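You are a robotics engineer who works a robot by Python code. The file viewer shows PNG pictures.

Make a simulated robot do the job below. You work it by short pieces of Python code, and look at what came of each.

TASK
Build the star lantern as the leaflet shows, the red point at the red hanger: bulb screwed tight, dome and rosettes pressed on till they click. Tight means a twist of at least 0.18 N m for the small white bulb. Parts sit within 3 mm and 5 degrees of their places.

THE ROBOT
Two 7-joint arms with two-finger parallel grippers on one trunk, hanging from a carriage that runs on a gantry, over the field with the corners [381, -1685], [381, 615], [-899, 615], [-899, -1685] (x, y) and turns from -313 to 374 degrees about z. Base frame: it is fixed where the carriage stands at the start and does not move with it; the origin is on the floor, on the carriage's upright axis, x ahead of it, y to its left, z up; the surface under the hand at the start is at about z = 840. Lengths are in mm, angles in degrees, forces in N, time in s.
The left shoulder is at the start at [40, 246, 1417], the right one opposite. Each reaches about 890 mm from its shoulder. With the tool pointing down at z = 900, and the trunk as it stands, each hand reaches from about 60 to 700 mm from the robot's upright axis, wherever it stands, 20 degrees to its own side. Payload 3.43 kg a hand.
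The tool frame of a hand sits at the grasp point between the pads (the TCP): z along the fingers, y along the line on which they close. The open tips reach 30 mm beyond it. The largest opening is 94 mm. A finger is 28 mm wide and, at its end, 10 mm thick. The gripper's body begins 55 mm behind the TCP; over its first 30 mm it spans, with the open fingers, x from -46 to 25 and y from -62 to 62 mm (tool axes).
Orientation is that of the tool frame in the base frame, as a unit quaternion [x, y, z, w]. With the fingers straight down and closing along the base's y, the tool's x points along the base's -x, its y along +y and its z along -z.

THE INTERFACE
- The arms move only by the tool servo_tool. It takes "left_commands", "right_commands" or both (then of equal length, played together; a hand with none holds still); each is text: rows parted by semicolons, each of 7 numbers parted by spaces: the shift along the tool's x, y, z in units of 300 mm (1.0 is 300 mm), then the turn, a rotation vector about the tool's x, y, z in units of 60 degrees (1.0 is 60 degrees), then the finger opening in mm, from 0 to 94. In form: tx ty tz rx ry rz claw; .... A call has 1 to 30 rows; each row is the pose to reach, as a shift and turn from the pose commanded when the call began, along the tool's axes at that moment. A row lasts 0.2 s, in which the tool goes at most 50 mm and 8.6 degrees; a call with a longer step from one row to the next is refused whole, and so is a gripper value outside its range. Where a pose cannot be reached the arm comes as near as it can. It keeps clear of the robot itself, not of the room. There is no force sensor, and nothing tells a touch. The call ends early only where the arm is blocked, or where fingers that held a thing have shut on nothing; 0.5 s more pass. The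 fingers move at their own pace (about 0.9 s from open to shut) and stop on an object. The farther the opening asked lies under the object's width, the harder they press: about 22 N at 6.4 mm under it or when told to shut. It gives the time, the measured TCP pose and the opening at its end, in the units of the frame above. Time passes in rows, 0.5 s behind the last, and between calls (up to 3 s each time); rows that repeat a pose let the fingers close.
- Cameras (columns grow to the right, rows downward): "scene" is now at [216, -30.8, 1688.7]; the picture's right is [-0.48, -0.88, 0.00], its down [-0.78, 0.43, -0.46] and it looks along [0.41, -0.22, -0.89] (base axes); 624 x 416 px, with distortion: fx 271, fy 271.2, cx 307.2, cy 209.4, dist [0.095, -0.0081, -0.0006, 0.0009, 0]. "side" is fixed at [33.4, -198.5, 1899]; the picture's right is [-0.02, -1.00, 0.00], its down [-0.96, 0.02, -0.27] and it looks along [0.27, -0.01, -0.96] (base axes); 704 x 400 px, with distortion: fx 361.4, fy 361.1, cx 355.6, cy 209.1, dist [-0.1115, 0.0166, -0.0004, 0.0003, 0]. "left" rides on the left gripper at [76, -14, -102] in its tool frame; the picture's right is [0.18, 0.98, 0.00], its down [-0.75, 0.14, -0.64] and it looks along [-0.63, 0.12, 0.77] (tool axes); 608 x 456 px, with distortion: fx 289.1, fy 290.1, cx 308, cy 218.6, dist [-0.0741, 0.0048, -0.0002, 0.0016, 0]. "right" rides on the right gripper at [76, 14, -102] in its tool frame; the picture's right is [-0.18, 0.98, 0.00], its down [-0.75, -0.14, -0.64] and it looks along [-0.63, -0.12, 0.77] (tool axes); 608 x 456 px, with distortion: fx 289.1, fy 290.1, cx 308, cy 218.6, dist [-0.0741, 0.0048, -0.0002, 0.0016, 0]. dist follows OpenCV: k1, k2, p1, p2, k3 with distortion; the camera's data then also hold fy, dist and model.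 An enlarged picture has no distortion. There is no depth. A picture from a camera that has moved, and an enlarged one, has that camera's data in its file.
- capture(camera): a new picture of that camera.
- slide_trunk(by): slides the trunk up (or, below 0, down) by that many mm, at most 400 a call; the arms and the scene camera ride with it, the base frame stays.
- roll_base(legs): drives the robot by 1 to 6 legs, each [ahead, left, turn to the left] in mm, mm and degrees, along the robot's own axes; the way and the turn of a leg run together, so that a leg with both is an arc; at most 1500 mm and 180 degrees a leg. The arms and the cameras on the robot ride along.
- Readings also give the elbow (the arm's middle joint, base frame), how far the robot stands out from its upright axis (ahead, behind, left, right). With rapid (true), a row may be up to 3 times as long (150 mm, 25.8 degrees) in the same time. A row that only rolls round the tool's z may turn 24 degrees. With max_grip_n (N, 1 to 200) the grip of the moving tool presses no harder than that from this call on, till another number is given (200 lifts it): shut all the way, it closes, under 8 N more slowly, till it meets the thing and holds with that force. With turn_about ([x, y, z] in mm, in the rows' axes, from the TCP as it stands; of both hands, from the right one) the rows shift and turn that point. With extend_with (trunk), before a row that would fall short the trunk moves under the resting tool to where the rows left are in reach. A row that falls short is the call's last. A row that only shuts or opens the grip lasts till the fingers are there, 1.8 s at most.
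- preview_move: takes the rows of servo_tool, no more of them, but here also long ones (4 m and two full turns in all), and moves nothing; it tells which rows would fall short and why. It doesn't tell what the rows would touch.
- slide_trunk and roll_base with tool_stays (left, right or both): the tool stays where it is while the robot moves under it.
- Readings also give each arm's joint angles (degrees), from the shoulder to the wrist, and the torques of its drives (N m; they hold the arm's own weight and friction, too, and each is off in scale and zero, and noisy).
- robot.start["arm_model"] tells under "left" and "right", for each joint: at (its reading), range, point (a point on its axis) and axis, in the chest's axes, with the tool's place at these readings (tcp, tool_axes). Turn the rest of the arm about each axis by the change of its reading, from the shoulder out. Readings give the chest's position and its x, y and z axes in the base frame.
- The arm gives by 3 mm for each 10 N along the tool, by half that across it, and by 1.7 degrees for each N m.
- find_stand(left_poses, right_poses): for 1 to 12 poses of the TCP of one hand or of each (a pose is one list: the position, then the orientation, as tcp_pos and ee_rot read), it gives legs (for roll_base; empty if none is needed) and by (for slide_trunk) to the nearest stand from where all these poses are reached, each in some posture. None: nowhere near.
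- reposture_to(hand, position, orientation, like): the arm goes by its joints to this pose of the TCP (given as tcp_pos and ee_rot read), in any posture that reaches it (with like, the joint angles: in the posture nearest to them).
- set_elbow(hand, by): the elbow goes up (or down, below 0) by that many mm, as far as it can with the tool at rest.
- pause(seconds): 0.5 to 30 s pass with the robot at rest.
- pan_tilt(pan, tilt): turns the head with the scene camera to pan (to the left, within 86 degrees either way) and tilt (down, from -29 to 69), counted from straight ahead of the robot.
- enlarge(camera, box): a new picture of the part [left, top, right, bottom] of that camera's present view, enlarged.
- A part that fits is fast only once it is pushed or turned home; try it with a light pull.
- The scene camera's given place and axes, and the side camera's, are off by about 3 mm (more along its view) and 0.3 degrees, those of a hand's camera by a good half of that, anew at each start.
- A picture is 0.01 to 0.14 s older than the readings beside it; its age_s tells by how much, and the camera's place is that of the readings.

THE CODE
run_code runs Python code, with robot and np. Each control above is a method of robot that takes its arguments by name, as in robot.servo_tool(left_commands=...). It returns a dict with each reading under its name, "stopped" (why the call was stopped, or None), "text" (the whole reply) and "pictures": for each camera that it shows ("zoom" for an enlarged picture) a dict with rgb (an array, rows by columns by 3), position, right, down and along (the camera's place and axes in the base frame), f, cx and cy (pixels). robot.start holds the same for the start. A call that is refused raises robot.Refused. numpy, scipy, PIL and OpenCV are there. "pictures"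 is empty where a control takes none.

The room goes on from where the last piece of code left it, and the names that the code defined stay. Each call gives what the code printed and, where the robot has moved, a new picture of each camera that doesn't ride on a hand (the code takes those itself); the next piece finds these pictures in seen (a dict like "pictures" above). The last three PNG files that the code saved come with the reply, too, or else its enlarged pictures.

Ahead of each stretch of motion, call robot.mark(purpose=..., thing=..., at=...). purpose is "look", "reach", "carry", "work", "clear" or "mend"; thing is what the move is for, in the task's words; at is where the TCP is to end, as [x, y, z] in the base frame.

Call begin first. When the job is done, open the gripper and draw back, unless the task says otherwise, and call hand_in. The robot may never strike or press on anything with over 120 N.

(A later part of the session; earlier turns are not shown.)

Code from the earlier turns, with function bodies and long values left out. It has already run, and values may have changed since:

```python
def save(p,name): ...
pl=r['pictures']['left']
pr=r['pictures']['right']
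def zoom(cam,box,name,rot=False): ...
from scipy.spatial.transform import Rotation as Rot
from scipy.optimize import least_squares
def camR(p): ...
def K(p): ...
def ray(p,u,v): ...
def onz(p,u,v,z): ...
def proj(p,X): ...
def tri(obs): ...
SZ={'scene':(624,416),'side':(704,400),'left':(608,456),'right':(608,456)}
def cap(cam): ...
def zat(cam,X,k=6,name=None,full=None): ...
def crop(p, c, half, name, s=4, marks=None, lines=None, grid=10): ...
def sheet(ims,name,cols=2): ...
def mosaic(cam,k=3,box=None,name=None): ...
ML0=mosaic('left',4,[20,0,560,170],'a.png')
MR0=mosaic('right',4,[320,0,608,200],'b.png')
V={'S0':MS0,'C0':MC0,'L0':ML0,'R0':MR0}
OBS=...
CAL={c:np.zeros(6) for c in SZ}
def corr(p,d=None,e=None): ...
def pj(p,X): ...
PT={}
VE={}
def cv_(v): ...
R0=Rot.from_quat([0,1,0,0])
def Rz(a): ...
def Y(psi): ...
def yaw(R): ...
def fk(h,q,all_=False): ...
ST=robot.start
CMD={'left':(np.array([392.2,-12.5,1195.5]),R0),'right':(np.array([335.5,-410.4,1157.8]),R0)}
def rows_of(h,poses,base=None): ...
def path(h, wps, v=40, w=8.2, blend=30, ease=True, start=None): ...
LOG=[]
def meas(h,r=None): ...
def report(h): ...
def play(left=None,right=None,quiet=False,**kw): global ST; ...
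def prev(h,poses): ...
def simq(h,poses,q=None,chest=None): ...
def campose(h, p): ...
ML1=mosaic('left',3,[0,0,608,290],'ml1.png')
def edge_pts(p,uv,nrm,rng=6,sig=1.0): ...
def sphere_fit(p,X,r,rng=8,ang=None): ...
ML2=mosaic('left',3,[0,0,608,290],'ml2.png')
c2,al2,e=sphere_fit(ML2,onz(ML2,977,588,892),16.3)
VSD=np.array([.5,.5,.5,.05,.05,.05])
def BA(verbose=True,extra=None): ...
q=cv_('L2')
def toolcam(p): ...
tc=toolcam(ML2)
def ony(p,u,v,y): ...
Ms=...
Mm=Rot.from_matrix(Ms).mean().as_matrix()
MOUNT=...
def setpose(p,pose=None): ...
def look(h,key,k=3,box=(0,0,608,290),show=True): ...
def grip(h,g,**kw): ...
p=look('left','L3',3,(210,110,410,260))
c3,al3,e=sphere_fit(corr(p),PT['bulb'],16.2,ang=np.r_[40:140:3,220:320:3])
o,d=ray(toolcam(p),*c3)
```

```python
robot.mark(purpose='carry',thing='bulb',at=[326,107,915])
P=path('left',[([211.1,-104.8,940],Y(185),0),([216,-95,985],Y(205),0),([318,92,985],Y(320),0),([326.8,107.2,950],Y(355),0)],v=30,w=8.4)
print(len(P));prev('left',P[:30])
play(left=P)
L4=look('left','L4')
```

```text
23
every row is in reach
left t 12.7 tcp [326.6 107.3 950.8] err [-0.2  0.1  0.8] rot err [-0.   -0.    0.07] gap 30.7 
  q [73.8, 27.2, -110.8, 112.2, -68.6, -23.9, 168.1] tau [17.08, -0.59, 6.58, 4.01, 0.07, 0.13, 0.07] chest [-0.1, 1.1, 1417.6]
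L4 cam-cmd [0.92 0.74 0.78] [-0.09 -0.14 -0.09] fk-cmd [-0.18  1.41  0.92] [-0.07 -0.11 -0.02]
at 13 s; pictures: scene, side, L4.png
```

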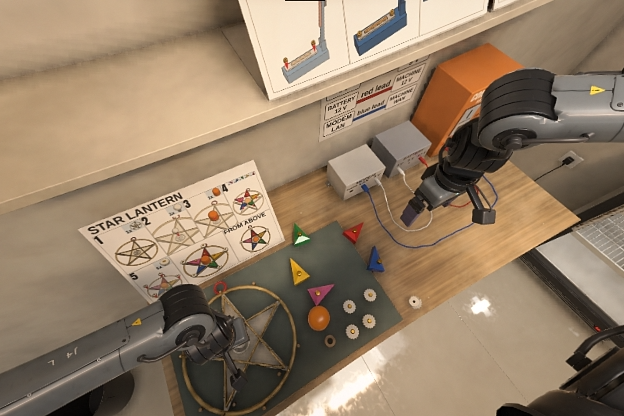

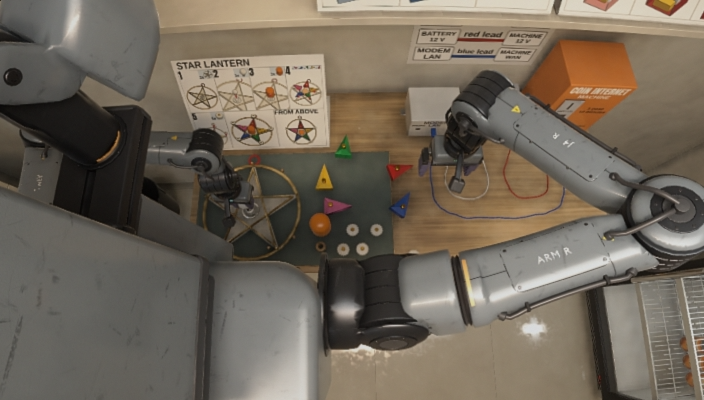

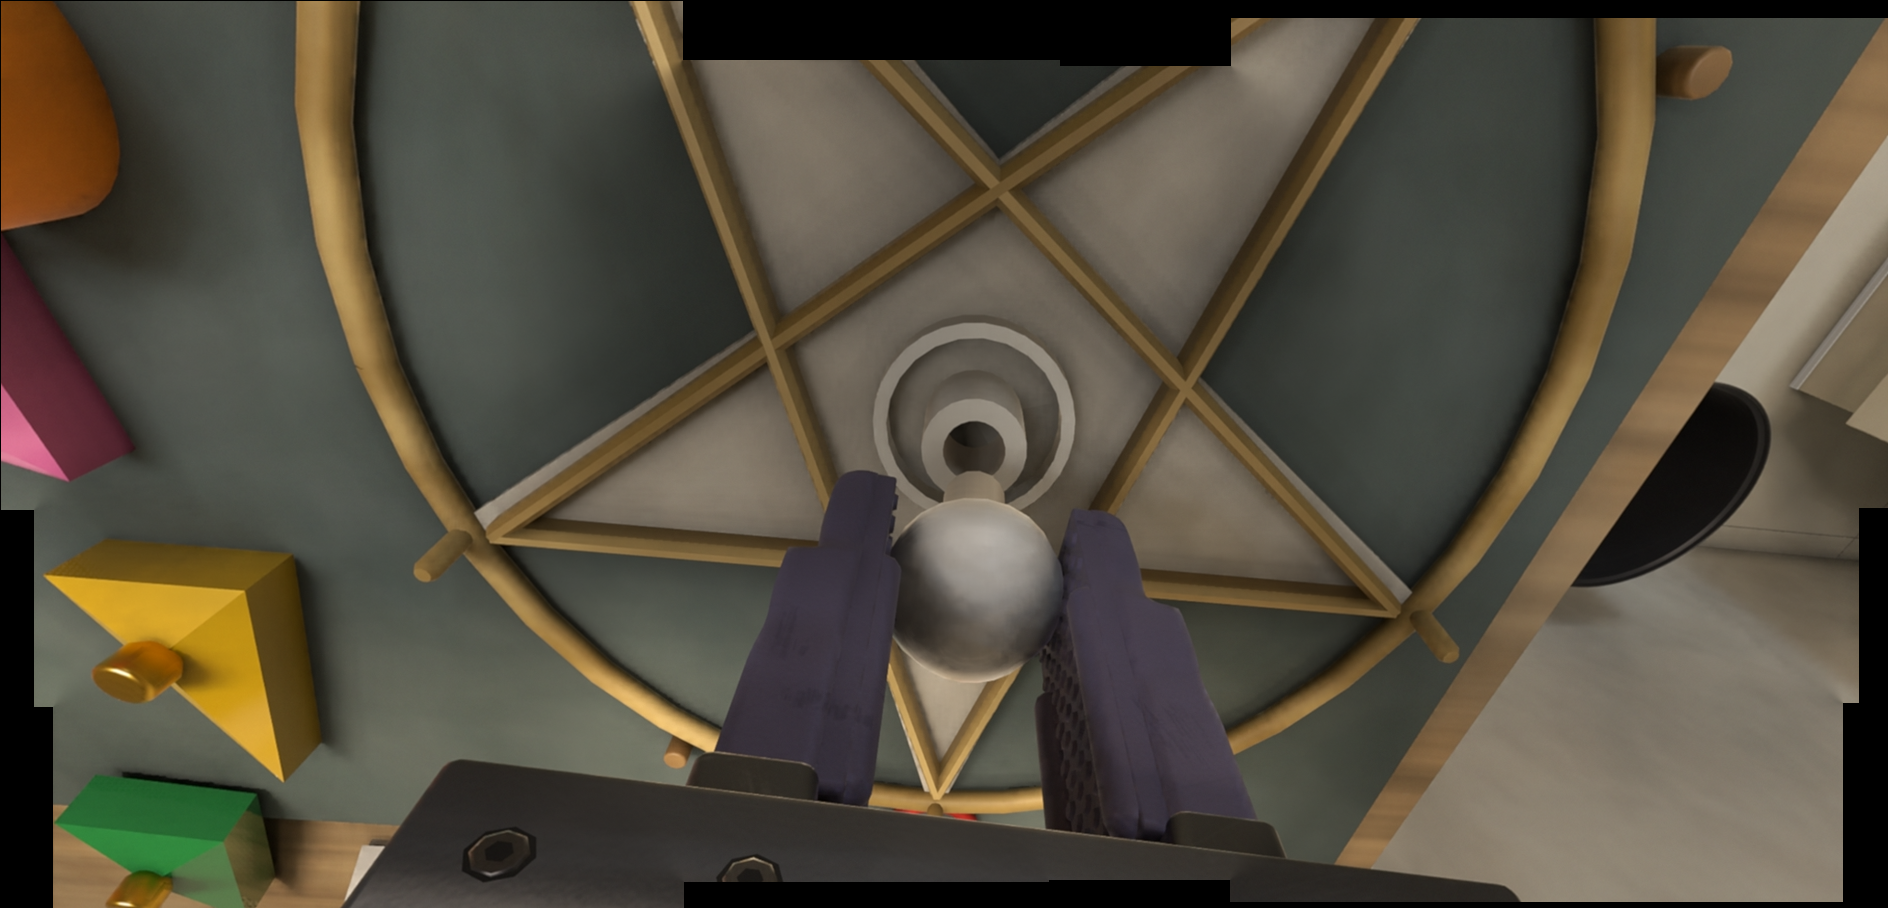

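```python
def circ(c,r,th,n=(0,0,1)):
    n=np.array(n,float);n/=np.linalg.norm(n);e1=np.array([1.,0,0]) if abs(n[0])<.9 else np.array([0,1.,0]);e1=e1-n*(n@e1);e1/=np.linalg.norm(e1);e2=np.cross(n,e1)
    th=np.radians(th);return np.array(c)+r*(np.outer(np.cos(th),e1)+np.outer(np.sin(th),e2))
def circle_fit(p,c,r,ang=None,rng=5,fixr=False):
    c=np.array(c,float);ang=np.arange(0,360,4) if ang is None else ang
    for it in range(3):
        uv=proj(p,circ(c,r,ang));t=proj(p,circ(c,r,ang+1))-uv;n=np.c_[t[:,1],-t[:,0]];n/=np.linalg.norm(n,axis=1)[:,None]
        E,W=edge_pts(p,uv,n,rng if it==0 else min(3,rng));Q=np.array([onz(p,*e,c[2]) for e in E])[:,:2]
        s=least_squares(lambda x:np.linalg.norm(Q-x[:2],axis=1)-(r if fixr else x[2]),[*c[:2],r],loss='cauchy',f_scale=.15);c[:2]=s.x[:2];r=r if fixr else s.x[2]
    return c,r,np.median(abs(s.fun))
OBS['L4']=dict(sock=(974,450),col=(974,425),c4=(1001,194),c5=(772,347),c3=(1186,387),pegY=(426,572),pegP=(1447,653),yA=(245,591),yB=(43,576),yT=(283,782),yK=(122,680),pA=(68,481),gA=(223,841),gB=(55,822),p1=(675,758))
BA(['bulb','sock','col','c1','c2','c3','c4','c5','pegY','pegP','pegG','mNR','yA','yB','yT','yK'])
q=cv_('L4')
for n,r,a in(('sock',7.4,np.arange(60,300,4)),('sock',12.4,np.arange(50,310,4)),('col',21.3,np.arange(40,320,4)),('col',24.7,np.arange(40,320,4))): print(n,circle_fit(q,PT[n],r,a))
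tc=toolcam(L4)
c4,al4,e=sphere_fit(tc,np.array([1,-.2,14.8]),16.2,ang=np.r_[40:140:3,220:320:3]);o,d=ray(tc,*c4);print('bulb',o+d*16.2/np.sin(al4),e)
for z in(44,46,48,50):
    f0=onz(tc,974,471,z);print(circle_fit(tc,f0-[6.5,0,0],6.5,np.arange(-75,60,4)))
MS1=mosaic('side',8,[215,180,290,230],'a.png');MC1=mosaic('scene',8,[205,315,275,365],'b.png')
```

```text
scene [ 1.81  0.12 -4.89  0.12  0.34  0.04] +- [2.13 2.12 1.83 0.15 0.15 0.12]
side [ 0.24 -0.71 -1.05 -0.13  0.17 -0.03] +- [2.13 2.29 2.15 0.13 0.12 0.11]
left [-0.42  0.42  2.32 -0.1  -0.11  0.05] +- [0.55 1.11 1.32 0.11 0.11 0.1 ]
right [ 0.49  0.6   2.16 -0.03  0.04 -0.14] +- [1.18 1.27 1.52 0.14 0.13 0.11]
S0 rms 1.11 [ 0. -0.  0.] [-0.  0. -0.] []
C0 rms 1.46 [-0.04 -0.03  0.04] [-0.01  0.   -0.  ] [('bA', 4.0), ('c4', 3.6), ('c5', 3.1)]
L0 rms 0.94 [-0.09 -0.01 -0.23] [ 0.03  0.01 -0.01] []
R0 rms 0.91 [ 0.09  0.03 -0.02] [-0.   -0.    0.01] []
L1 rms 0.67 [0.13 0.01 0.54] [ 0.01 -0.   -0.02] []
L2 rms 0.52 [-0.23  0.01 -0.61] [-0.    0.   -0.02] []
L4 rms 1.12 [0.1  0.   0.24] [-0.04 -0.02  0.05] []
bulb [ 211.17 -105.11  891.84] [0.5  0.44 1.92]
c1 [367.53  76.83 864.  ] [0.77 0.86 3.75]
c2 [368.11 137.55 862.43] [0.79 1.09 3.52]
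c3 [310.02 156.68 863.58] [0.57 0.75 2.45]
c4 [275.77 108.05 857.52] [0.59 0.57 3.26]
c5 [310.6   58.11 861.76] [0.57 0.47 2.32]
col [325.29 107.39 861.64] [0.55 0.54 2.31]
mNR [ 158.65 -318.01  850.98] [0.83 1.1  2.15]
pegG [207.48  20.87 877.38] [0.45 0.51 1.91]
pegP [371.44 247.17 877.02] [0.77 0.99 2.24]
pegY [371.68 -32.41 877.69] [0.48 0.45 1.98]
sock [325.91 107.39 874.99] [0.53 0.53 2.21]
yA [387.13 -88.97 871.59] [0.5  0.46 1.95]
yB [ 387.13 -141.21  871.88] [0.52 0.5  1.95]
yK [ 405.77 -115.32  892.13] [0.53 0.48 1.92]
yT [ 467.27 -115.32  871.67] [0.66 0.55 2.  ]
sock (array([326.13, 107.26, 874.99]), np.float64(7.372633090756253), np.float64(0.015290226118024997))
sock (array([326.12, 107.24, 874.99]), np.float64(12.538973506034932), np.float64(0.031309183010220565))
col (array([326.21, 107.25, 861.64]), np.float64(21.876478194541452), np.float64(0.041313138800015636))
col (array([326.2 , 107.25, 861.64]), np.float64(25.282737934751257), np.float64(0.03269396951929693))
bulb [-0.53  0.02 17.12] 0.5710223484733687
(array([ 3.98, -0.69, 44.  ]), np.float64(6.0962003480829265), np.float64(0.03457177733489036))
(array([ 3.01, -0.5 , 46.  ]), np.float64(6.179948243355534), np.float64(0.03493129355171787))
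(array([ 2.04, -0.31, 48.  ]), np.float64(6.264176670562156), np.float64(0.035336787794042035))
(array([ 1.07, -0.13, 50.  ]), np.float64(6.3485895578392135), np.float64(0.03573103392621002))
at 13 s; pictures: a.png, b.png
```

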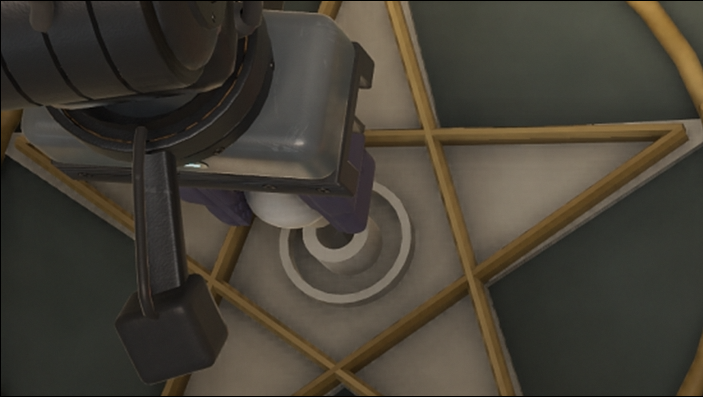

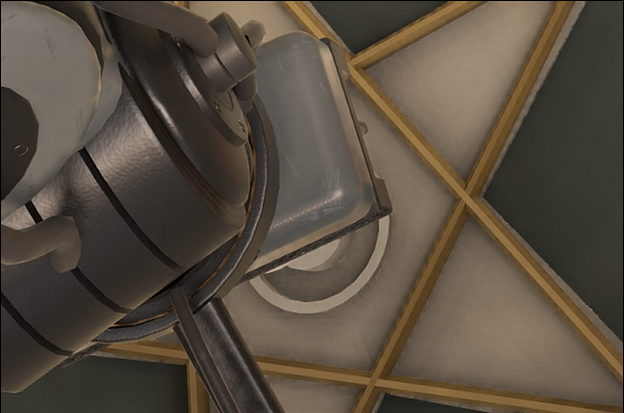

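```python
for n in('sock','col'): OBS['L4'][n]=tuple(proj(q,[326.15,107.25,PT[n][2]]))
OBS['L4']['c4']=(1001,196)
play(left=path('left',[([326.7,107.2,927],Y(355),0)],v=15))
L5=look('left','L5',3,(110,0,510,260))
q=corr(L5)
for n,r,a in(('sock',12.4,np.arange(120,240,4)),('col',21.9,np.arange(80,280,4)),('col',25.3,np.arange(80,280,4))): print(n,circle_fit(q,[326.15,107.25,PT[n][2]],r,a))
```

```text
left t 13.5 tcp [325.1 108.  927.7] err [-1.6  0.8  0.7] rot err [-0.   -0.11 -0.27] gap 30.7 
  q [71.3, 26.6, -111.8, 109.1, -66.1, -25.5, 165.1] tau [16.35, -0.99, 6.92, 4.56, 0.09, 0.13, 0.1] chest [-0.1, 1.0, 1417.6]
L5 cam-cmd [-1.68 -0.04 -0.18] [-0.03 -0.02 -0.23] fk-cmd [-1.3   0.94  1.09] [-0.07 -0.08 -0.21]
sock (array([326.53, 107.48, 874.99]), np.float64(12.417982190569846), np.float64(0.04695059184324979))
col (array([326.68, 107.4 , 861.64]), np.float64(21.82225756314338), np.float64(0.042185767060125556))
col (array([326.7 , 107.41, 861.64]), np.float64(25.226266478706574), np.float64(0.025732408707943577))
at 14 s; pictures: scene, side, L5.png
```

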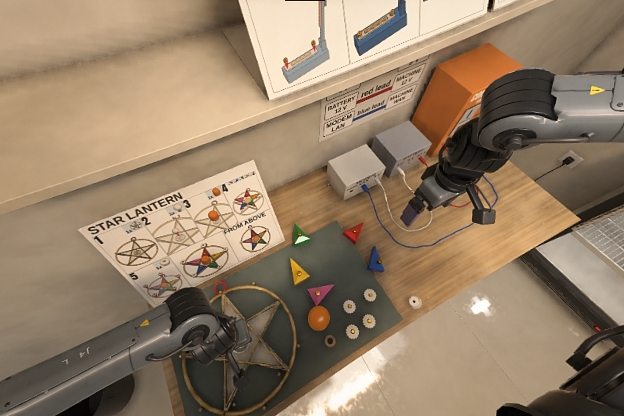

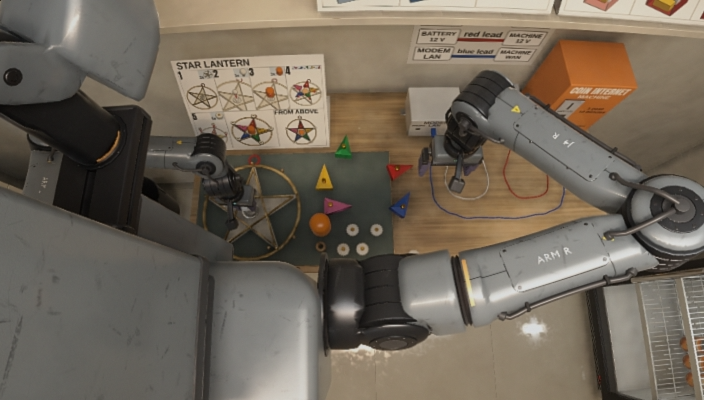

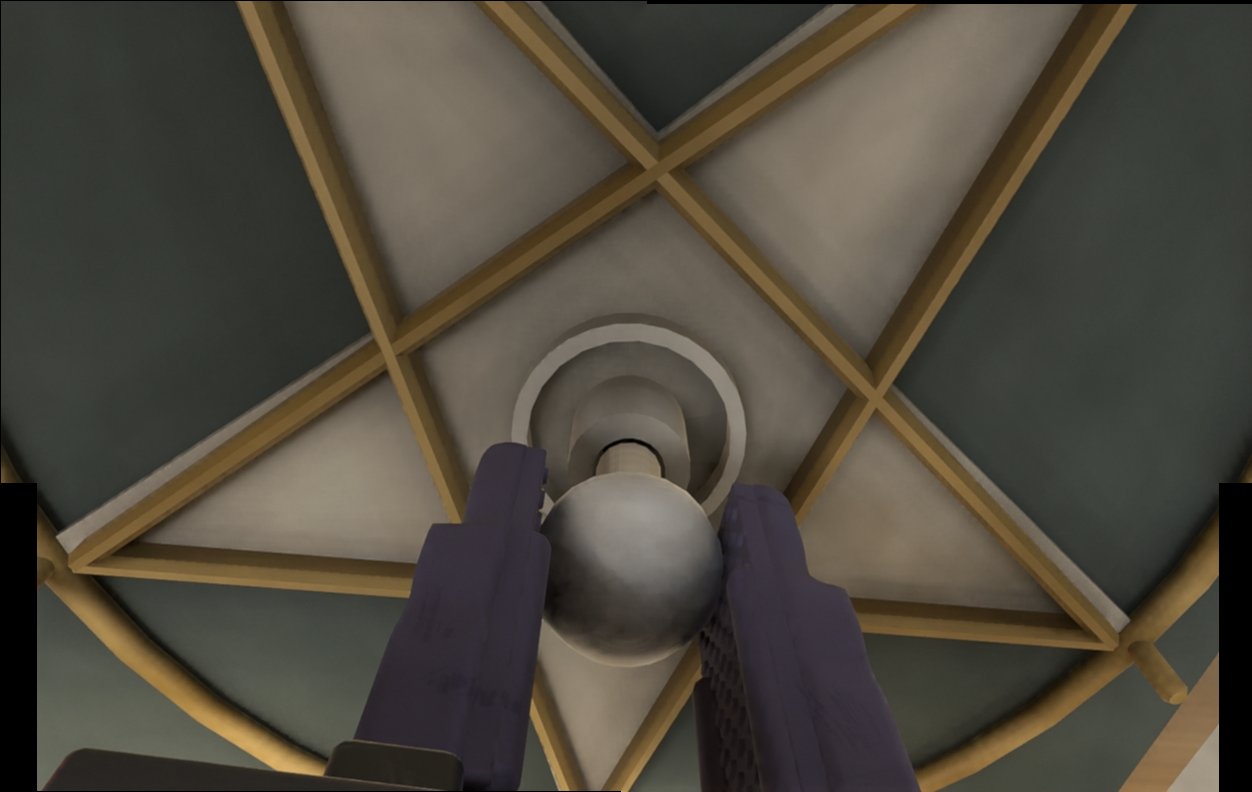

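```python
def collar_err(p):
    # where the hand really is, against its command, from the collar's rings
    q=corr(p);a0=yaw(p['pose'][1]);out=[]
    for r in(21.85,25.25):
        c,rr,e=circle_fit(q,[326.15,107.25,861.64],r,a0+np.arange(84,276,3),rng=7)
        s=r/rr;o=q['position'];out.append(np.array([326.15,107.25,861.64])+(o-c)*s-o)
    return np.array(out)
play(left=path('left',[([326.9,107.3,917],Y(355),0)],v=5))
L6=look('left','L6',3,(210,90,410,240));print(collar_err(L5),collar_err(L6))
```

```text
left t 14.5 tcp [327.3 107.4 922.9] err [0.4 0.1 5.9] rot err [-0.12 -0.11 -0.27] gap 30.7 
  q [70.6, 26.5, -112.0, 108.1, -65.3, -25.7, 164.0] tau [13.61, -0.56, 5.32, 1.22, 0.29, -0.23, 0.13] chest [-0.1, 1.3, 1417.8]
L6 cam-cmd [0.29 0.84 3.75] [-0.07 -0.05 -0.41] fk-cmd [-1.38  1.15  4.85] [-0.14  0.05 -0.3 ]
[[-0.66 -0.18  0.35]
 [-0.61 -0.16  0.13]] [[-1.33  0.1   4.2 ]
 [-1.27  0.12  3.94]]
at 15 s; pictures: scene, side, L6.png
```

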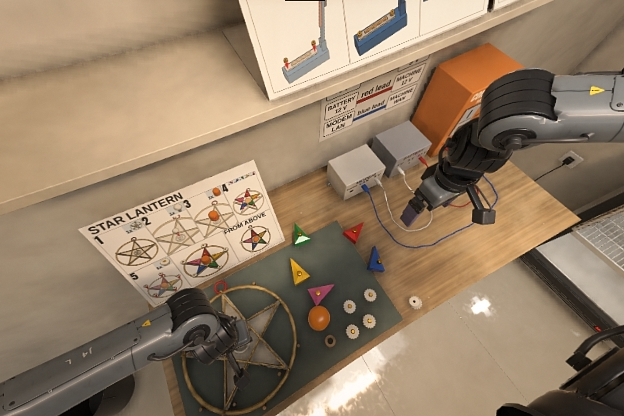

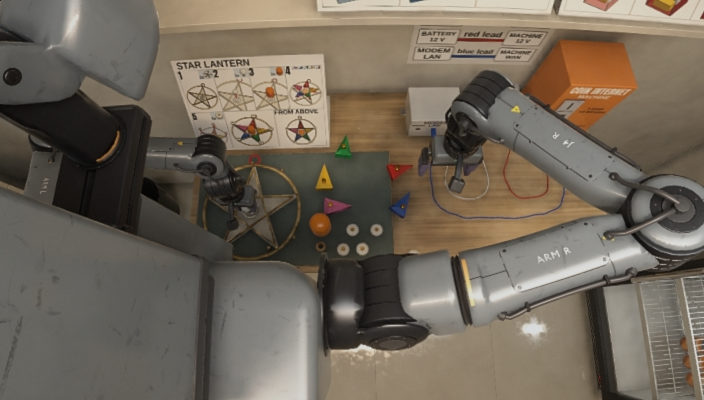

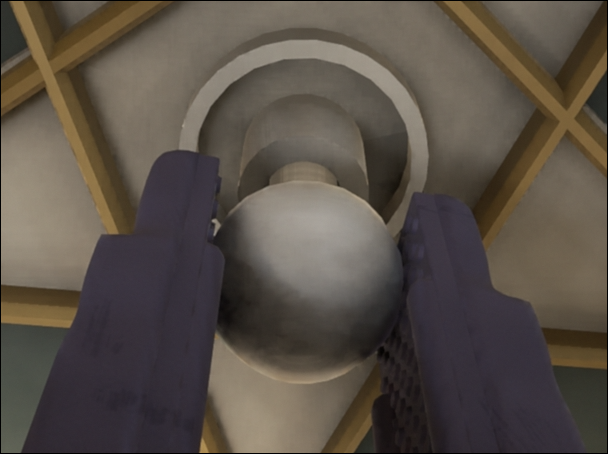

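```python
robot.mark(purpose='work',thing='bulb',at=[326.5,107.3,917])
PSI=355
def screw(d,z,step=20,g=0,**kw):
    global PSI
    n=int(np.ceil(abs(d)/step));p0=CMD['left'][0];p1=np.array([326.5,107.3,z])
    P=[(p0+(p1-p0)*(i+1)/n,Y(PSI+d*(i+1)/n),g) for i in range(n)]
    r=play(left=P,**kw);PSI+=d;return r
P=[(np.array([326.6,107.3,919.3]),Y(348),0)]+[(np.array([326.5,107.3,919.3-.15*i]),Y(348-20*i),0) for i in range(1,6)]
try:
    play(left=P,max_grip_n=12);PSI=248
    L7=look('left','L7',3,(210,90,410,240));print(collar_err(L7))
except robot.Refused as e: print(e)
```

```text
left t 16.1 tcp [327.3 107.4 920.8] err [0.8  0.1  2.25] rot err [0.09 0.06 0.24] gap 31.2 
  q [80.9, 20.5, -125.9, 109.0, -54.9, -20.0, 63.2] tau [16.36, -1.09, 5.3, 2.39, 0.15, -0.07, 0.09] chest [-0.1, -0.2, 1417.0]
L7 cam-cmd [-0.5   0.33  2.38] [0.07 0.08 0.27] fk-cmd [-0.21 -0.86  1.29] [0.11 0.07 0.29]
[[0.07 0.53 1.67]
 [0.09 0.43 1.35]]
at 16 s; pictures: scene, side, L7.png
```

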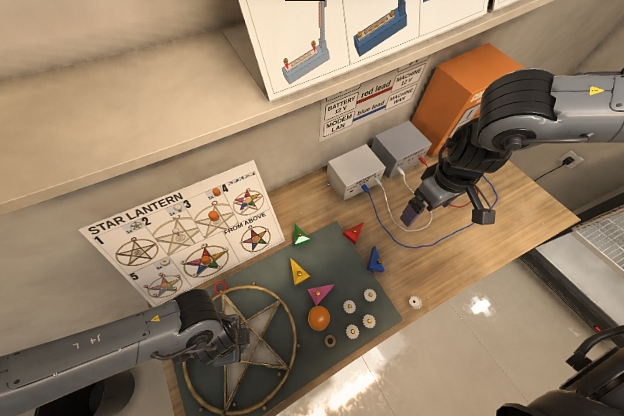

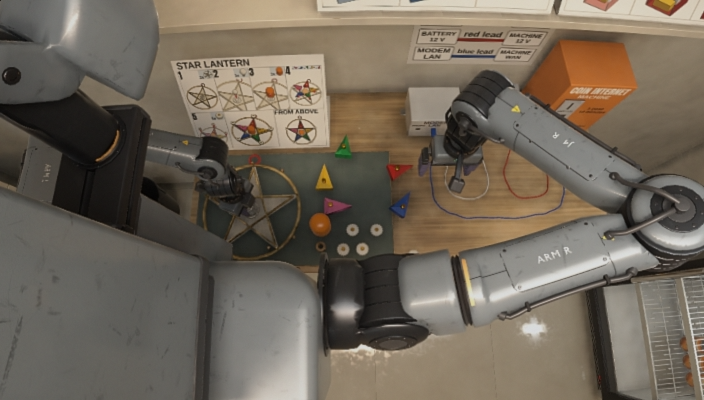

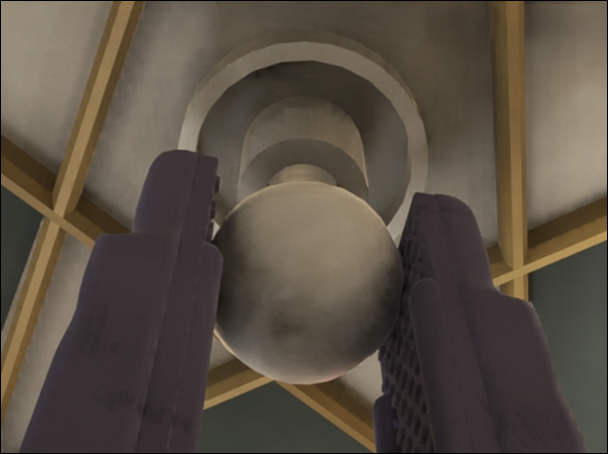

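```python
r=robot.capture(camera='left');print(r.keys())
screw(-110,917.8,22)
L8=look('left','L8',3,(210,90,410,240),show=False);print(collar_err(L8))
if ST['left_joint torques'][6]>0.0:
    print(ST['left_joint angles'][6])
    d=min(118,ST['left_joint angles'][6]+160)
    screw(-d,917.8-d/360*2.8,22)
    L9=look('left','L9',3,(210,90,410,240));print(collar_err(L9),PSI)
```

```text
dict_keys(['stopped', 'text', 'taken', 'pictures'])
left t 17.6 tcp [326.2 108.1 918.5] err [-0.3  0.8  0.7] rot err [ 0.11 -0.04 -0.2 ] gap 31.2 
  q [81.3, 20.3, -126.6, 109.2, -54.3, -20.0, -47.2] tau [17.04, -1.16, 5.7, 2.45, 0.05, 0.14, 0.05] chest [-0.6, -0.1, 1416.3]
L8 cam-cmd [0.9  0.66 2.3 ] [ 0.11 -0.07 -0.46] fk-cmd [-1.19 -0.08  0.94] [ 0.1  -0.02 -0.36]
[[ 0.05 -0.63  1.6 ]
 [-0.03 -0.61  1.38]]
-47.2
left t 19.2 tcp [326.6 107.6 919.5] err [0.1  0.3  2.58] rot err [-0.11 -0.02 -0.38] gap 31.2 
  q [84.4, 18.0, -131.0, 109.5, -50.2, -18.4, -158.4] tau [16.9, -0.6, 4.95, 2.36, -0.03, 0.18, 0.03] chest [-0.6, -0.1, 1416.4]
L9 cam-cmd [-0.19 -0.07  1.95] [-0.1  -0.05 -0.44] fk-cmd [ 0.03 -0.09  1.36] [-0.13 -0.18 -0.44]
[[-0.95 -0.18  1.42]
 [-0.94 -0.12  1.22]] 25.200000000000003
at 19 s; pictures: scene, side, L9.png
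```

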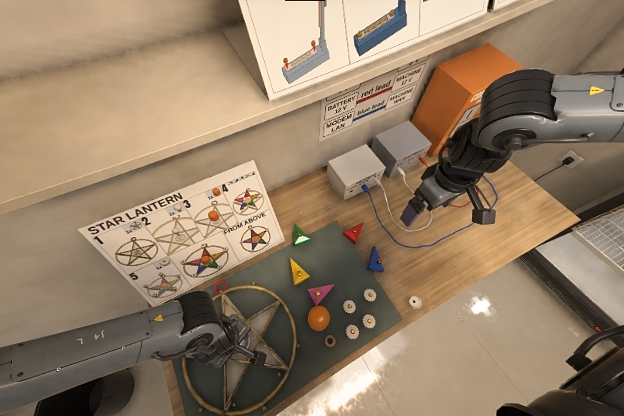

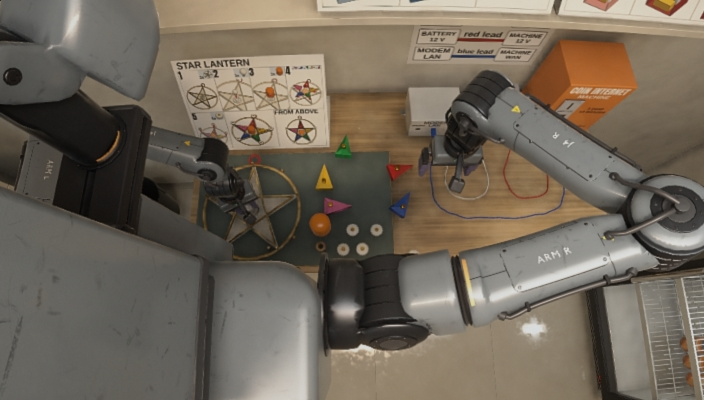

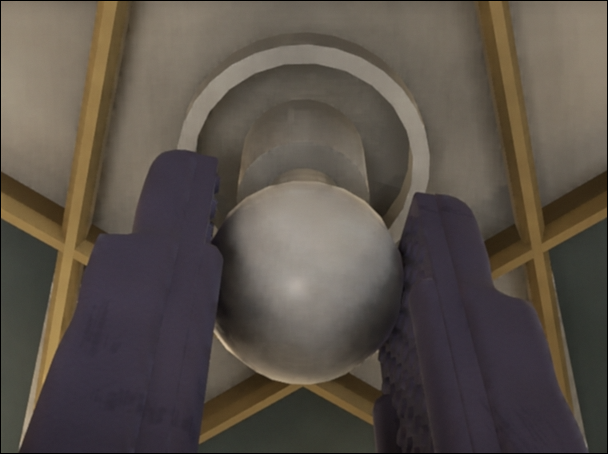

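```python
def rewind(z,d=325):
    global PSI
    grip('left',44,quiet=True)
    screw(d,z,23.5,g=44)
    grip('left',0,max_grip_n=12)
rewind(917.5)
L10=look('left','L10',3,(210,90,410,240));print(collar_err(L10),PSI)
zc=916.7
for k in range(3):
    d=min(110,ST['left_joint angles'][6]+160);zc-=d/360*3
    screw(-d,zc,22)
    p=look('left','tmp',3,(210,90,410,240));print(collar_err(p),PSI,zc)
    if ST['left_joint torques'][6]<-0.03: break
```

```text
left t 23.8 tcp [326.4 106.7 918.9] err [-0.1 -0.6  1.4] rot err [ 0.1  -0.12  0.28] gap 44.1 
  q [59.5, 29.2, -98.2, 106.2, -74.3, -32.0, 154.9] tau [16.13, -0.13, 6.44, 5.07, -0.03, 0.13, 0.07] chest [-0.1, 0.0, 1417.1]
left t 25.2 tcp [326.4 106.8 918.9] err [-0.1 -0.5  1.4] rot err [ 0.1  -0.12  0.16] gap 31.8 
  q [59.5, 29.2, -98.2, 106.2, -74.3, -32.0, 154.8] tau [15.88, -0.38, 6.62, 4.44, -0.07, 0.22, 0.13] chest [-0.1, 0.0, 1417.1]
L10 cam-cmd [-1.44 -0.34  0.78] [ 0.01 -0.13  0.07] fk-cmd [-0.88 -0.07  0.05] [ 0.04 -0.13  0.13]
[[-1.64  0.47  0.15]
 [-1.23  0.46  5.74]] 350.2
left t 26.7 tcp [327.4 107.8 917.5] err [0.9  0.5  1.72] rot err [-0.1  -0.06 -0.1 ] gap 31.8 
  q [71.4, 26.0, -113.6, 107.7, -63.9, -25.3, 49.4] tau [14.79, -2.04, 5.93, 4.47, 0.13, 0.54, 0.09] chest [0.6, -0.3, 1415.1]
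tmp cam-cmd [0.76 0.14 1.16] [-0.21 -0.05 -0.14] fk-cmd [0.56 0.3  0.08] [-0.08 -0.02 -0.11]
[[0.54 0.95 0.93]
 [0.52 0.76 0.36]] 240.2 915.7833333333334
left t 28.1 tcp [327.1 106.7 915.5] err [ 0.6  -0.6   0.63] rot err [-0.3  -0.11 -0.51] gap 31.8 
  q [81.3, 20.2, -127.3, 108.8, -53.1, -20.0, -55.5] tau [15.85, -0.81, 4.37, 3.09, -0.27, 0.34, 0.08] chest [1.0, -0.1, 1416.7]
tmp cam-cmd [ 1.16 -0.53  1.8 ] [-0.23 -0.13 -0.35] fk-cmd [ 1.23 -0.1   0.87] [-0.26 -0.11 -0.34]
[[ 0.42 -1.43  1.08]
 [ 0.31 -1.42  0.83]] 130.2 914.8666666666668
left t 29.4 tcp [325.9 106.  914.3] err [-0.6 -1.3  0.3] rot err [ 0.09  0.14 -0.16] gap 31.8 
  q [83.3, 18.2, -130.2, 108.8, -50.9, -18.5, -158.3] tau [17.18, -0.45, 4.31, 2.24, -0.37, 0.02, 0.02] chest [-0.7, 0.1, 1416.3]
tmp cam-cmd [-1.11  0.7   0.28] [ 0.12  0.11 -0.13] fk-cmd [-1.33 -0.54  0.66] [-0.    0.18 -0.27]
[[-1.8  -0.42  0.75]
 [-1.78 -0.36  0.59]] 25.69999999999999 913.9958333333335
at 29 s; pictures: scene, side, L10.png, tmp.png
```

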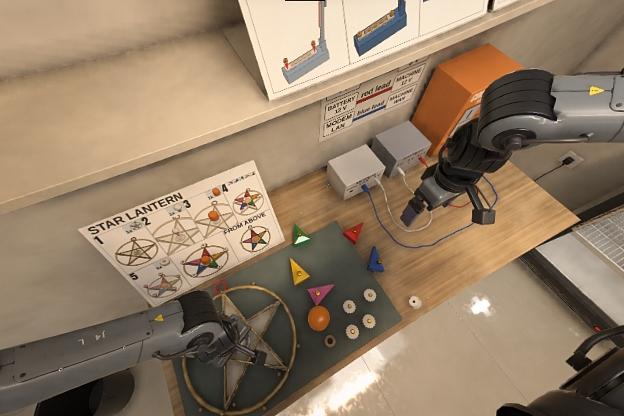

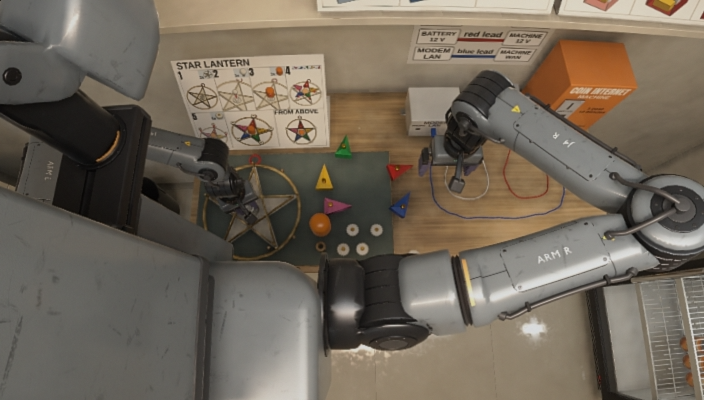

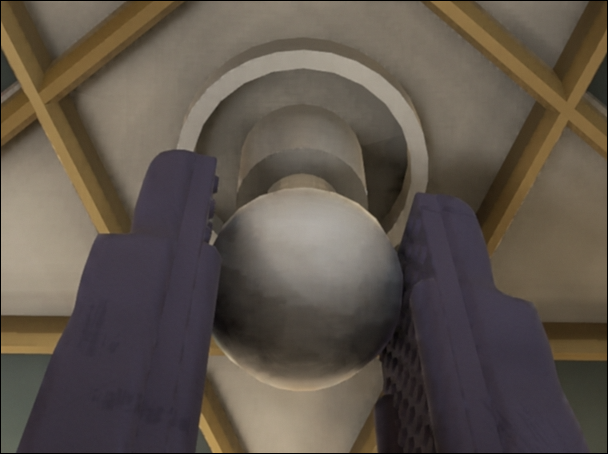

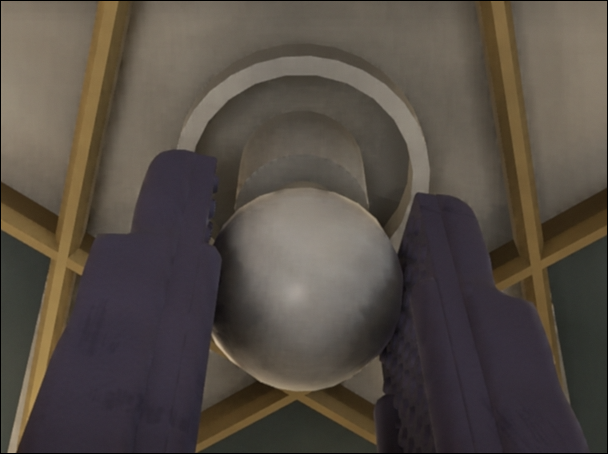

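```python
def screw(d,z,step=20,g=0,xy=(326.5,107.3),**kw):
    global PSI
    n=int(np.ceil(abs(d)/step));p0=CMD['left'][0];p1=np.array([*xy,z])
    P=[(p0+(p1-p0)*(i+1)/n,Y(PSI+d*(i+1)/n),g) for i in range(n)]
    r=play(left=P,**kw);PSI+=d;return r
def rewind(z,d=330):
    grip('left',44,quiet=True)
    screw(d,z,23.6,g=44,xy=(327.2,107.0))
    grip('left',0,max_grip_n=12)
rewind(914.5)
p=look('left','L11',3,(210,90,410,240));print(collar_err(p),PSI)
zc=913.8
for k in range(4):
    d=min(84,ST['left_joint angles'][6]+160);zc-=d/360*3
    screw(-d,zc,21)
    p=look('left','tmp',3,(210,90,410,240));print(collar_err(p),PSI,zc)
    if ST['left_joint torques'][6]<-0.03: break
```

```text
left t 33.9 tcp [328.2 106.7 915. ] err [ 1.  -0.3  0.5] rot err [ 0.23  0.11 -0.06] gap 43.9 
  q [58.3, 29.2, -96.8, 105.3, -75.0, -32.4, 159.2] tau [15.71, 0.0, 6.19, 5.3, 0.03, 0.15, 0.12] chest [-0.6, 0.2, 1415.8]
left t 35.0 tcp [327.7 106.9 915. ] err [ 0.5 -0.1  0.5] rot err [0.23 0.11 0.06] gap 32.2 
  q [58.3, 29.2, -96.8, 105.4, -75.0, -32.5, 159.4] tau [15.71, 0.13, 6.81, 4.59, -0.07, 0.28, 0.11] chest [-0.7, 0.2, 1415.8]
L11 cam-cmd [ 0.69 -0.26  1.6 ] [ 0.11 -0.14  0.07] fk-cmd [-0.68  0.61 -0.45] [ 0.15 -0.02  0.14]
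[[-1.17  0.57  0.25]
 [-1.09  0.59 -0.05]] 355.7
left t 36.2 tcp [327.1 106.9 914.1] err [ 0.6 -0.4  1. ] rot err [-0.24  0.08  0.08] gap 32.1 
  q [67.2, 27.5, -108.6, 106.9, -66.8, -27.6, 78.7] tau [15.4, -0.4, 5.54, 3.63, -0.48, 0.24, 0.12] chest [-0.8, -0.5, 1416.2]
tmp cam-cmd [ 0.61 -0.67  1.67] [-0.34 -0.09 -0.08] fk-cmd [-1.08 -0.53  1.1 ] [-0.32 -0.06  0.04]
[[-0.08 -0.14  0.65]
 [-0.08 -0.09  0.81]] 271.7 913.0999999999999
left t 37.6 tcp [326.4 107.6 913.3] err [-0.1  0.3  0.9] rot err [-0.01  0.11 -0.25] gap 32.1 
  q [76.9, 22.6, -121.7, 107.9, -57.8, -22.3, -0.3] tau [16.05, -1.4, 5.24, 2.43, -0.29, 0.31, 0.09] chest [-0.8, -0.4, 1416.5]
tmp cam-cmd [-0.39 -0.22  1.66] [ 0.05 -0.01 -0.27] fk-cmd [-1.51 -0.81  1.08] [ 0.02 -0.02 -0.29]
[[-0.17 -0.23  0.8 ]
 [-0.26 -0.31  0.43]] 187.7 912.3999999999999
left t 38.8 tcp [327.  107.2 912.4] err [ 0.5 -0.1  0.7] rot err [ 0.09 -0.07 -0.14] gap 32.2 
  q [80.8, 19.6, -127.4, 108.0, -53.3, -20.1, -81.7] tau [17.86, -1.22, 6.22, 3.04, -0.02, 0.15, -0.02] chest [-0.5, 1.7, 1417.0]
tmp cam-cmd [-0.36 -0.43  0.96] [ 0.35 -0.12 -0.18] fk-cmd [-0.32  1.17  0.35] [ 0.2  -0.11 -0.12]
[[-0.56 -0.02 -0.15]
 [-0.57 -0.   -0.28]] 103.69999999999999 911.6999999999998
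left t 40.1 tcp [326.  107.2 912.5] err [-0.5  -0.1   1.45] rot err [-0.22 -0.05  0.03] gap 32.2 
  q [84.7, 16.5, -133.0, 108.5, -48.1, -17.8, -157.4] tau [18.01, -1.37, 5.08, 2.96, -0.23, 0.24, -0.02] chest [-0.5, 1.7, 1416.6]
tmp cam-cmd [0.64 0.52 1.23] [-0.06 -0.11  0.1 ] fk-cmd [-0.24  0.75  0.25] [-0.13 -0.02  0.06]
[[-0.99 -0.06  0.36]
 [-0.84  0.08 -0.31]] 25.39999999999999 911.0474999999998
at 40 s; pictures: scene, side, L11.png, tmp.png
```

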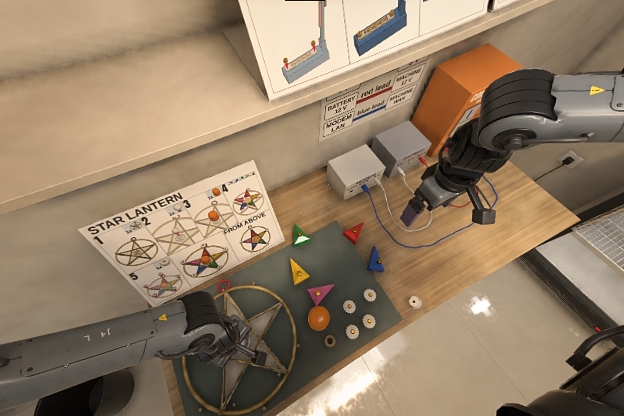

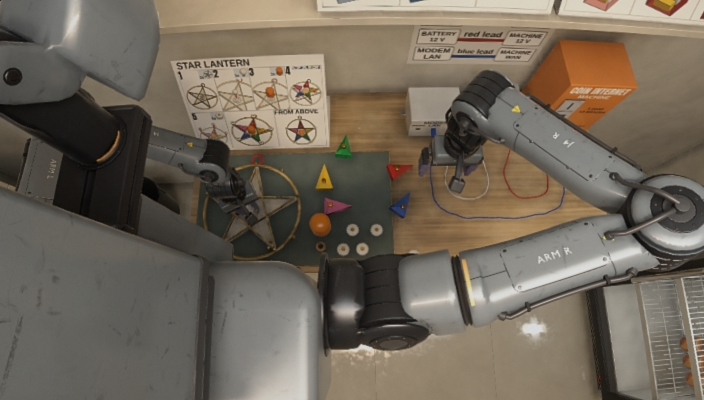

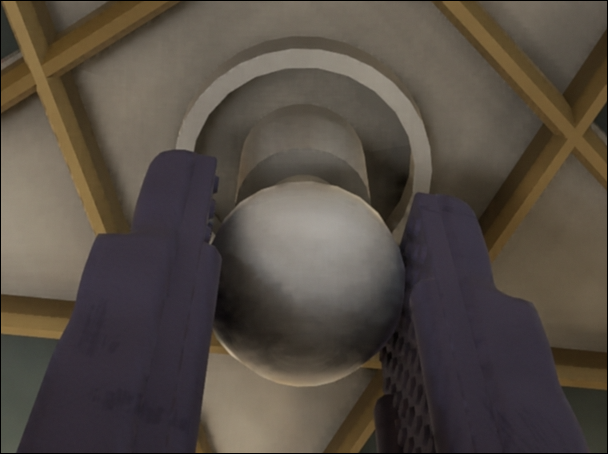

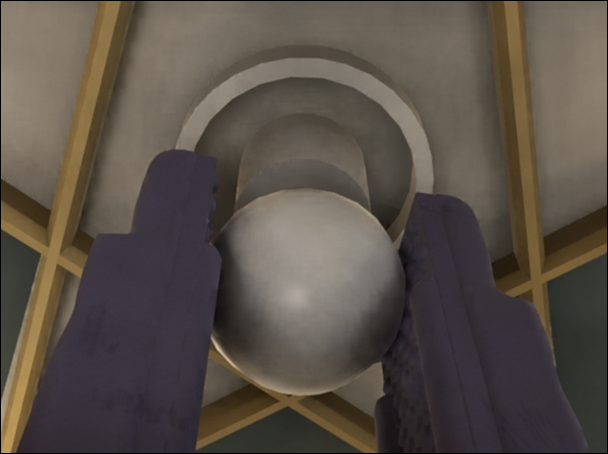

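```python
def bulb_h(p):
    q=corr(p);a0=yaw(p['pose'][1])
    e=collar_err(p)[0];q['position']=q['position']+e
    o=q['position'];X=p['pose'][0]+e+p['pose'][1].apply([0,0,15])
    c,al,er=sphere_fit(q,X,16.3,ang=np.r_[45:135:3,225:315:3],rng=12);o,d=ray(q,*c)
    t=((np.array([326.15,107.25])-o[:2])@d[:2])/(d[:2]@d[:2]);return o+t*d,c,er
for k in('L5','L6','L7','L8','L9','L10','L11','tmp'): print(k,bulb_h(V[k]))
print([ (l[0]['time_s'],l[0]['left_joint torques'][6]) for l in LOG])
MS2=mosaic('side',6,[195,150,310,265],'a.png')
p=look('left','L12',6,(260,130,365,230))
```

```text
L5 (array([326.2 , 106.77, 910.89]), array([626.48, 568.62]), np.float64(0.3850735271744552))
L6 (array([326.16, 107.11, 904.51]), array([302.38, 282.73]), np.float64(0.42089425361788313))
L7 (array([326.14, 107.25, 903.54]), array([302.6 , 283.18]), np.float64(0.45301716217511))
L8 (array([326.17, 107.29, 902.35]), array([302.52, 281.95]), np.float64(0.4971866648699258))
L9 (array([326.2 , 107.18, 901.82]), array([302.48, 283.27]), np.float64(0.4059621259239121))
L10 (array([326.15, 107.3 , 902.01]), array([301.54, 289.93]), np.float64(0.3836107447090452))
L11 (array([326.14, 107.35, 899.37]), array([303.11, 284.62]), np.float64(0.4026006681240334))
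tmp (array([326.17, 107.23, 897.7 ]), array([302.14, 292.6 ]), np.float64(0.5191999447720385))
[(5.2, 0.08), (6.4, 0.14), (7.6, 0.17), (12.7, 0.07), (13.5, 0.1), (14.5, 0.13), (16.1, 0.09), (17.6, 0.05), (19.2, 0.03), (20.2, 0.15), (22.1, 0.18), (23.8, 0.07), (25.2, 0.13), (26.7, 0.09), (28.1, 0.08), (29.4, 0.02), (30.2, 0.21), (32.1, 0.07), (33.9, 0.12), (35.0, 0.11), (36.2, 0.12), (37.6, 0.09), (38.8, -0.02), (40.1, -0.02)]
L12 cam-cmd [0.64 0.52 1.23] [-0.06 -0.11  0.1 ] fk-cmd [-0.24  0.75  0.25] [-0.13 -0.02  0.06]
at 40 s; pictures: a.png, L12.png
```

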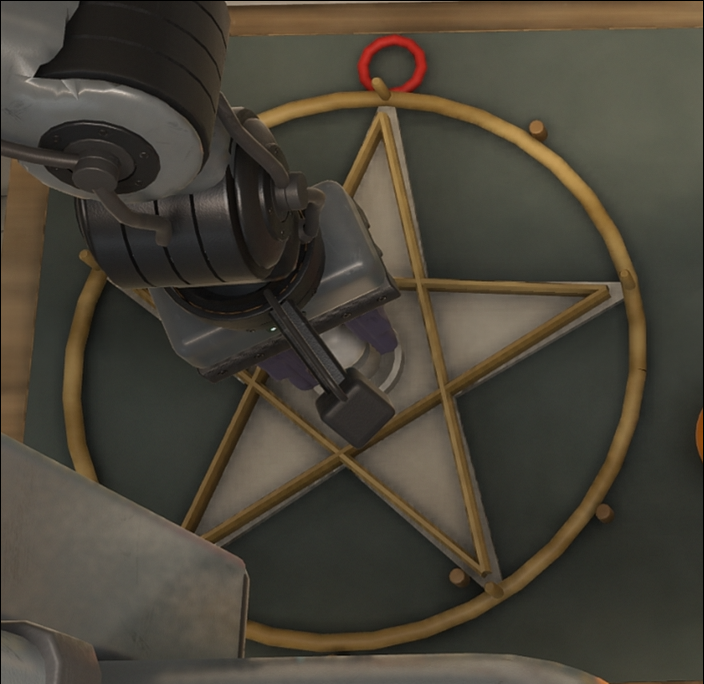

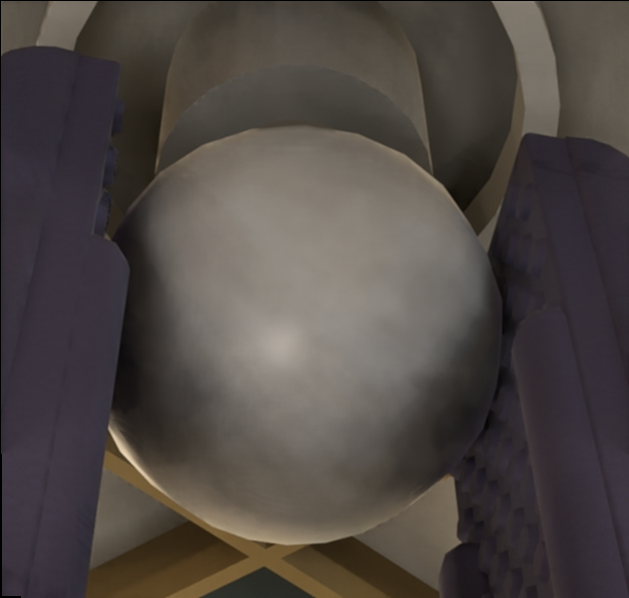

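```python
grip('left',44,quiet=True)
screw(90,912.5,23,g=44,xy=(326.6,107.3))
grip('left',0,max_grip_n=200)
p=look('left','L13',3,(210,90,410,240));print(bulb_h(p),collar_err(p))
screw(-16,912.3,8,xy=(326.6,107.3))
p=look('left','L14',3,(210,90,410,240));print(bulb_h(p),collar_err(p))
```

```text
left t 42.1 tcp [326.7 106.7 913.6] err [ 0.1 -0.6  1.1] rot err [-0.13  0.22  0.08] gap 43.6 
  q [73.5, 24.6, -117.2, 107.2, -60.8, -23.9, -74.5] tau [16.86, -1.04, 6.92, 3.32, 0.02, 0.06, 0.12] chest [-0.5, 1.7, 1416.6]
left t 43.0 tcp [326.7 106.8 913.5] err [ 0.1 -0.5  1. ] rot err [-0.13  0.22  0.08] gap 31.2 
  q [73.5, 24.6, -117.3, 107.2, -60.8, -23.9, -74.5] tau [16.83, -0.98, 6.75, 3.73, -0.03, 0.18, 0.09] chest [-0.5, 1.7, 1416.6]
L13 cam-cmd [ 1.13 -0.58  0.76] [-0.18  0.2   0.09] fk-cmd [-0.64  1.95 -0.26] [-0.11  0.14  0.14]
(array([326.1 , 107.22, 897.14]), array([301.76, 287.28]), np.float64(0.4767508378560207)) [[-0.51 -0.83  0.01]
 [-0.54 -0.82 -0.09]]
left t 43.8 tcp [326.9 106.5 913.3] err [ 0.3 -0.8  1. ] rot err [-0.   -0.    0.74] gap 31.2 
  q [75.8, 23.1, -120.3, 107.5, -58.8, -22.8, -88.4] tau [17.39, -0.96, 6.06, 3.81, -0.27, 0.02, -0.22] chest [-0.0, -0.9, 1417.0]
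L14 cam-cmd [-0.12 -0.78  0.96] [-0.03  0.02  0.77] fk-cmd [-0.04 -1.84  0.91] [ 0.03 -0.02  0.63]
(array([326.15, 107.25, 897.7 ]), array([302.6, 288.5]), np.float64(0.6274959257388306)) [[-0.51 -0.81  0.57]
 [-0.61 -0.56 -0.35]]
at 44 s; pictures: scene, side, L13.png, L14.png
```

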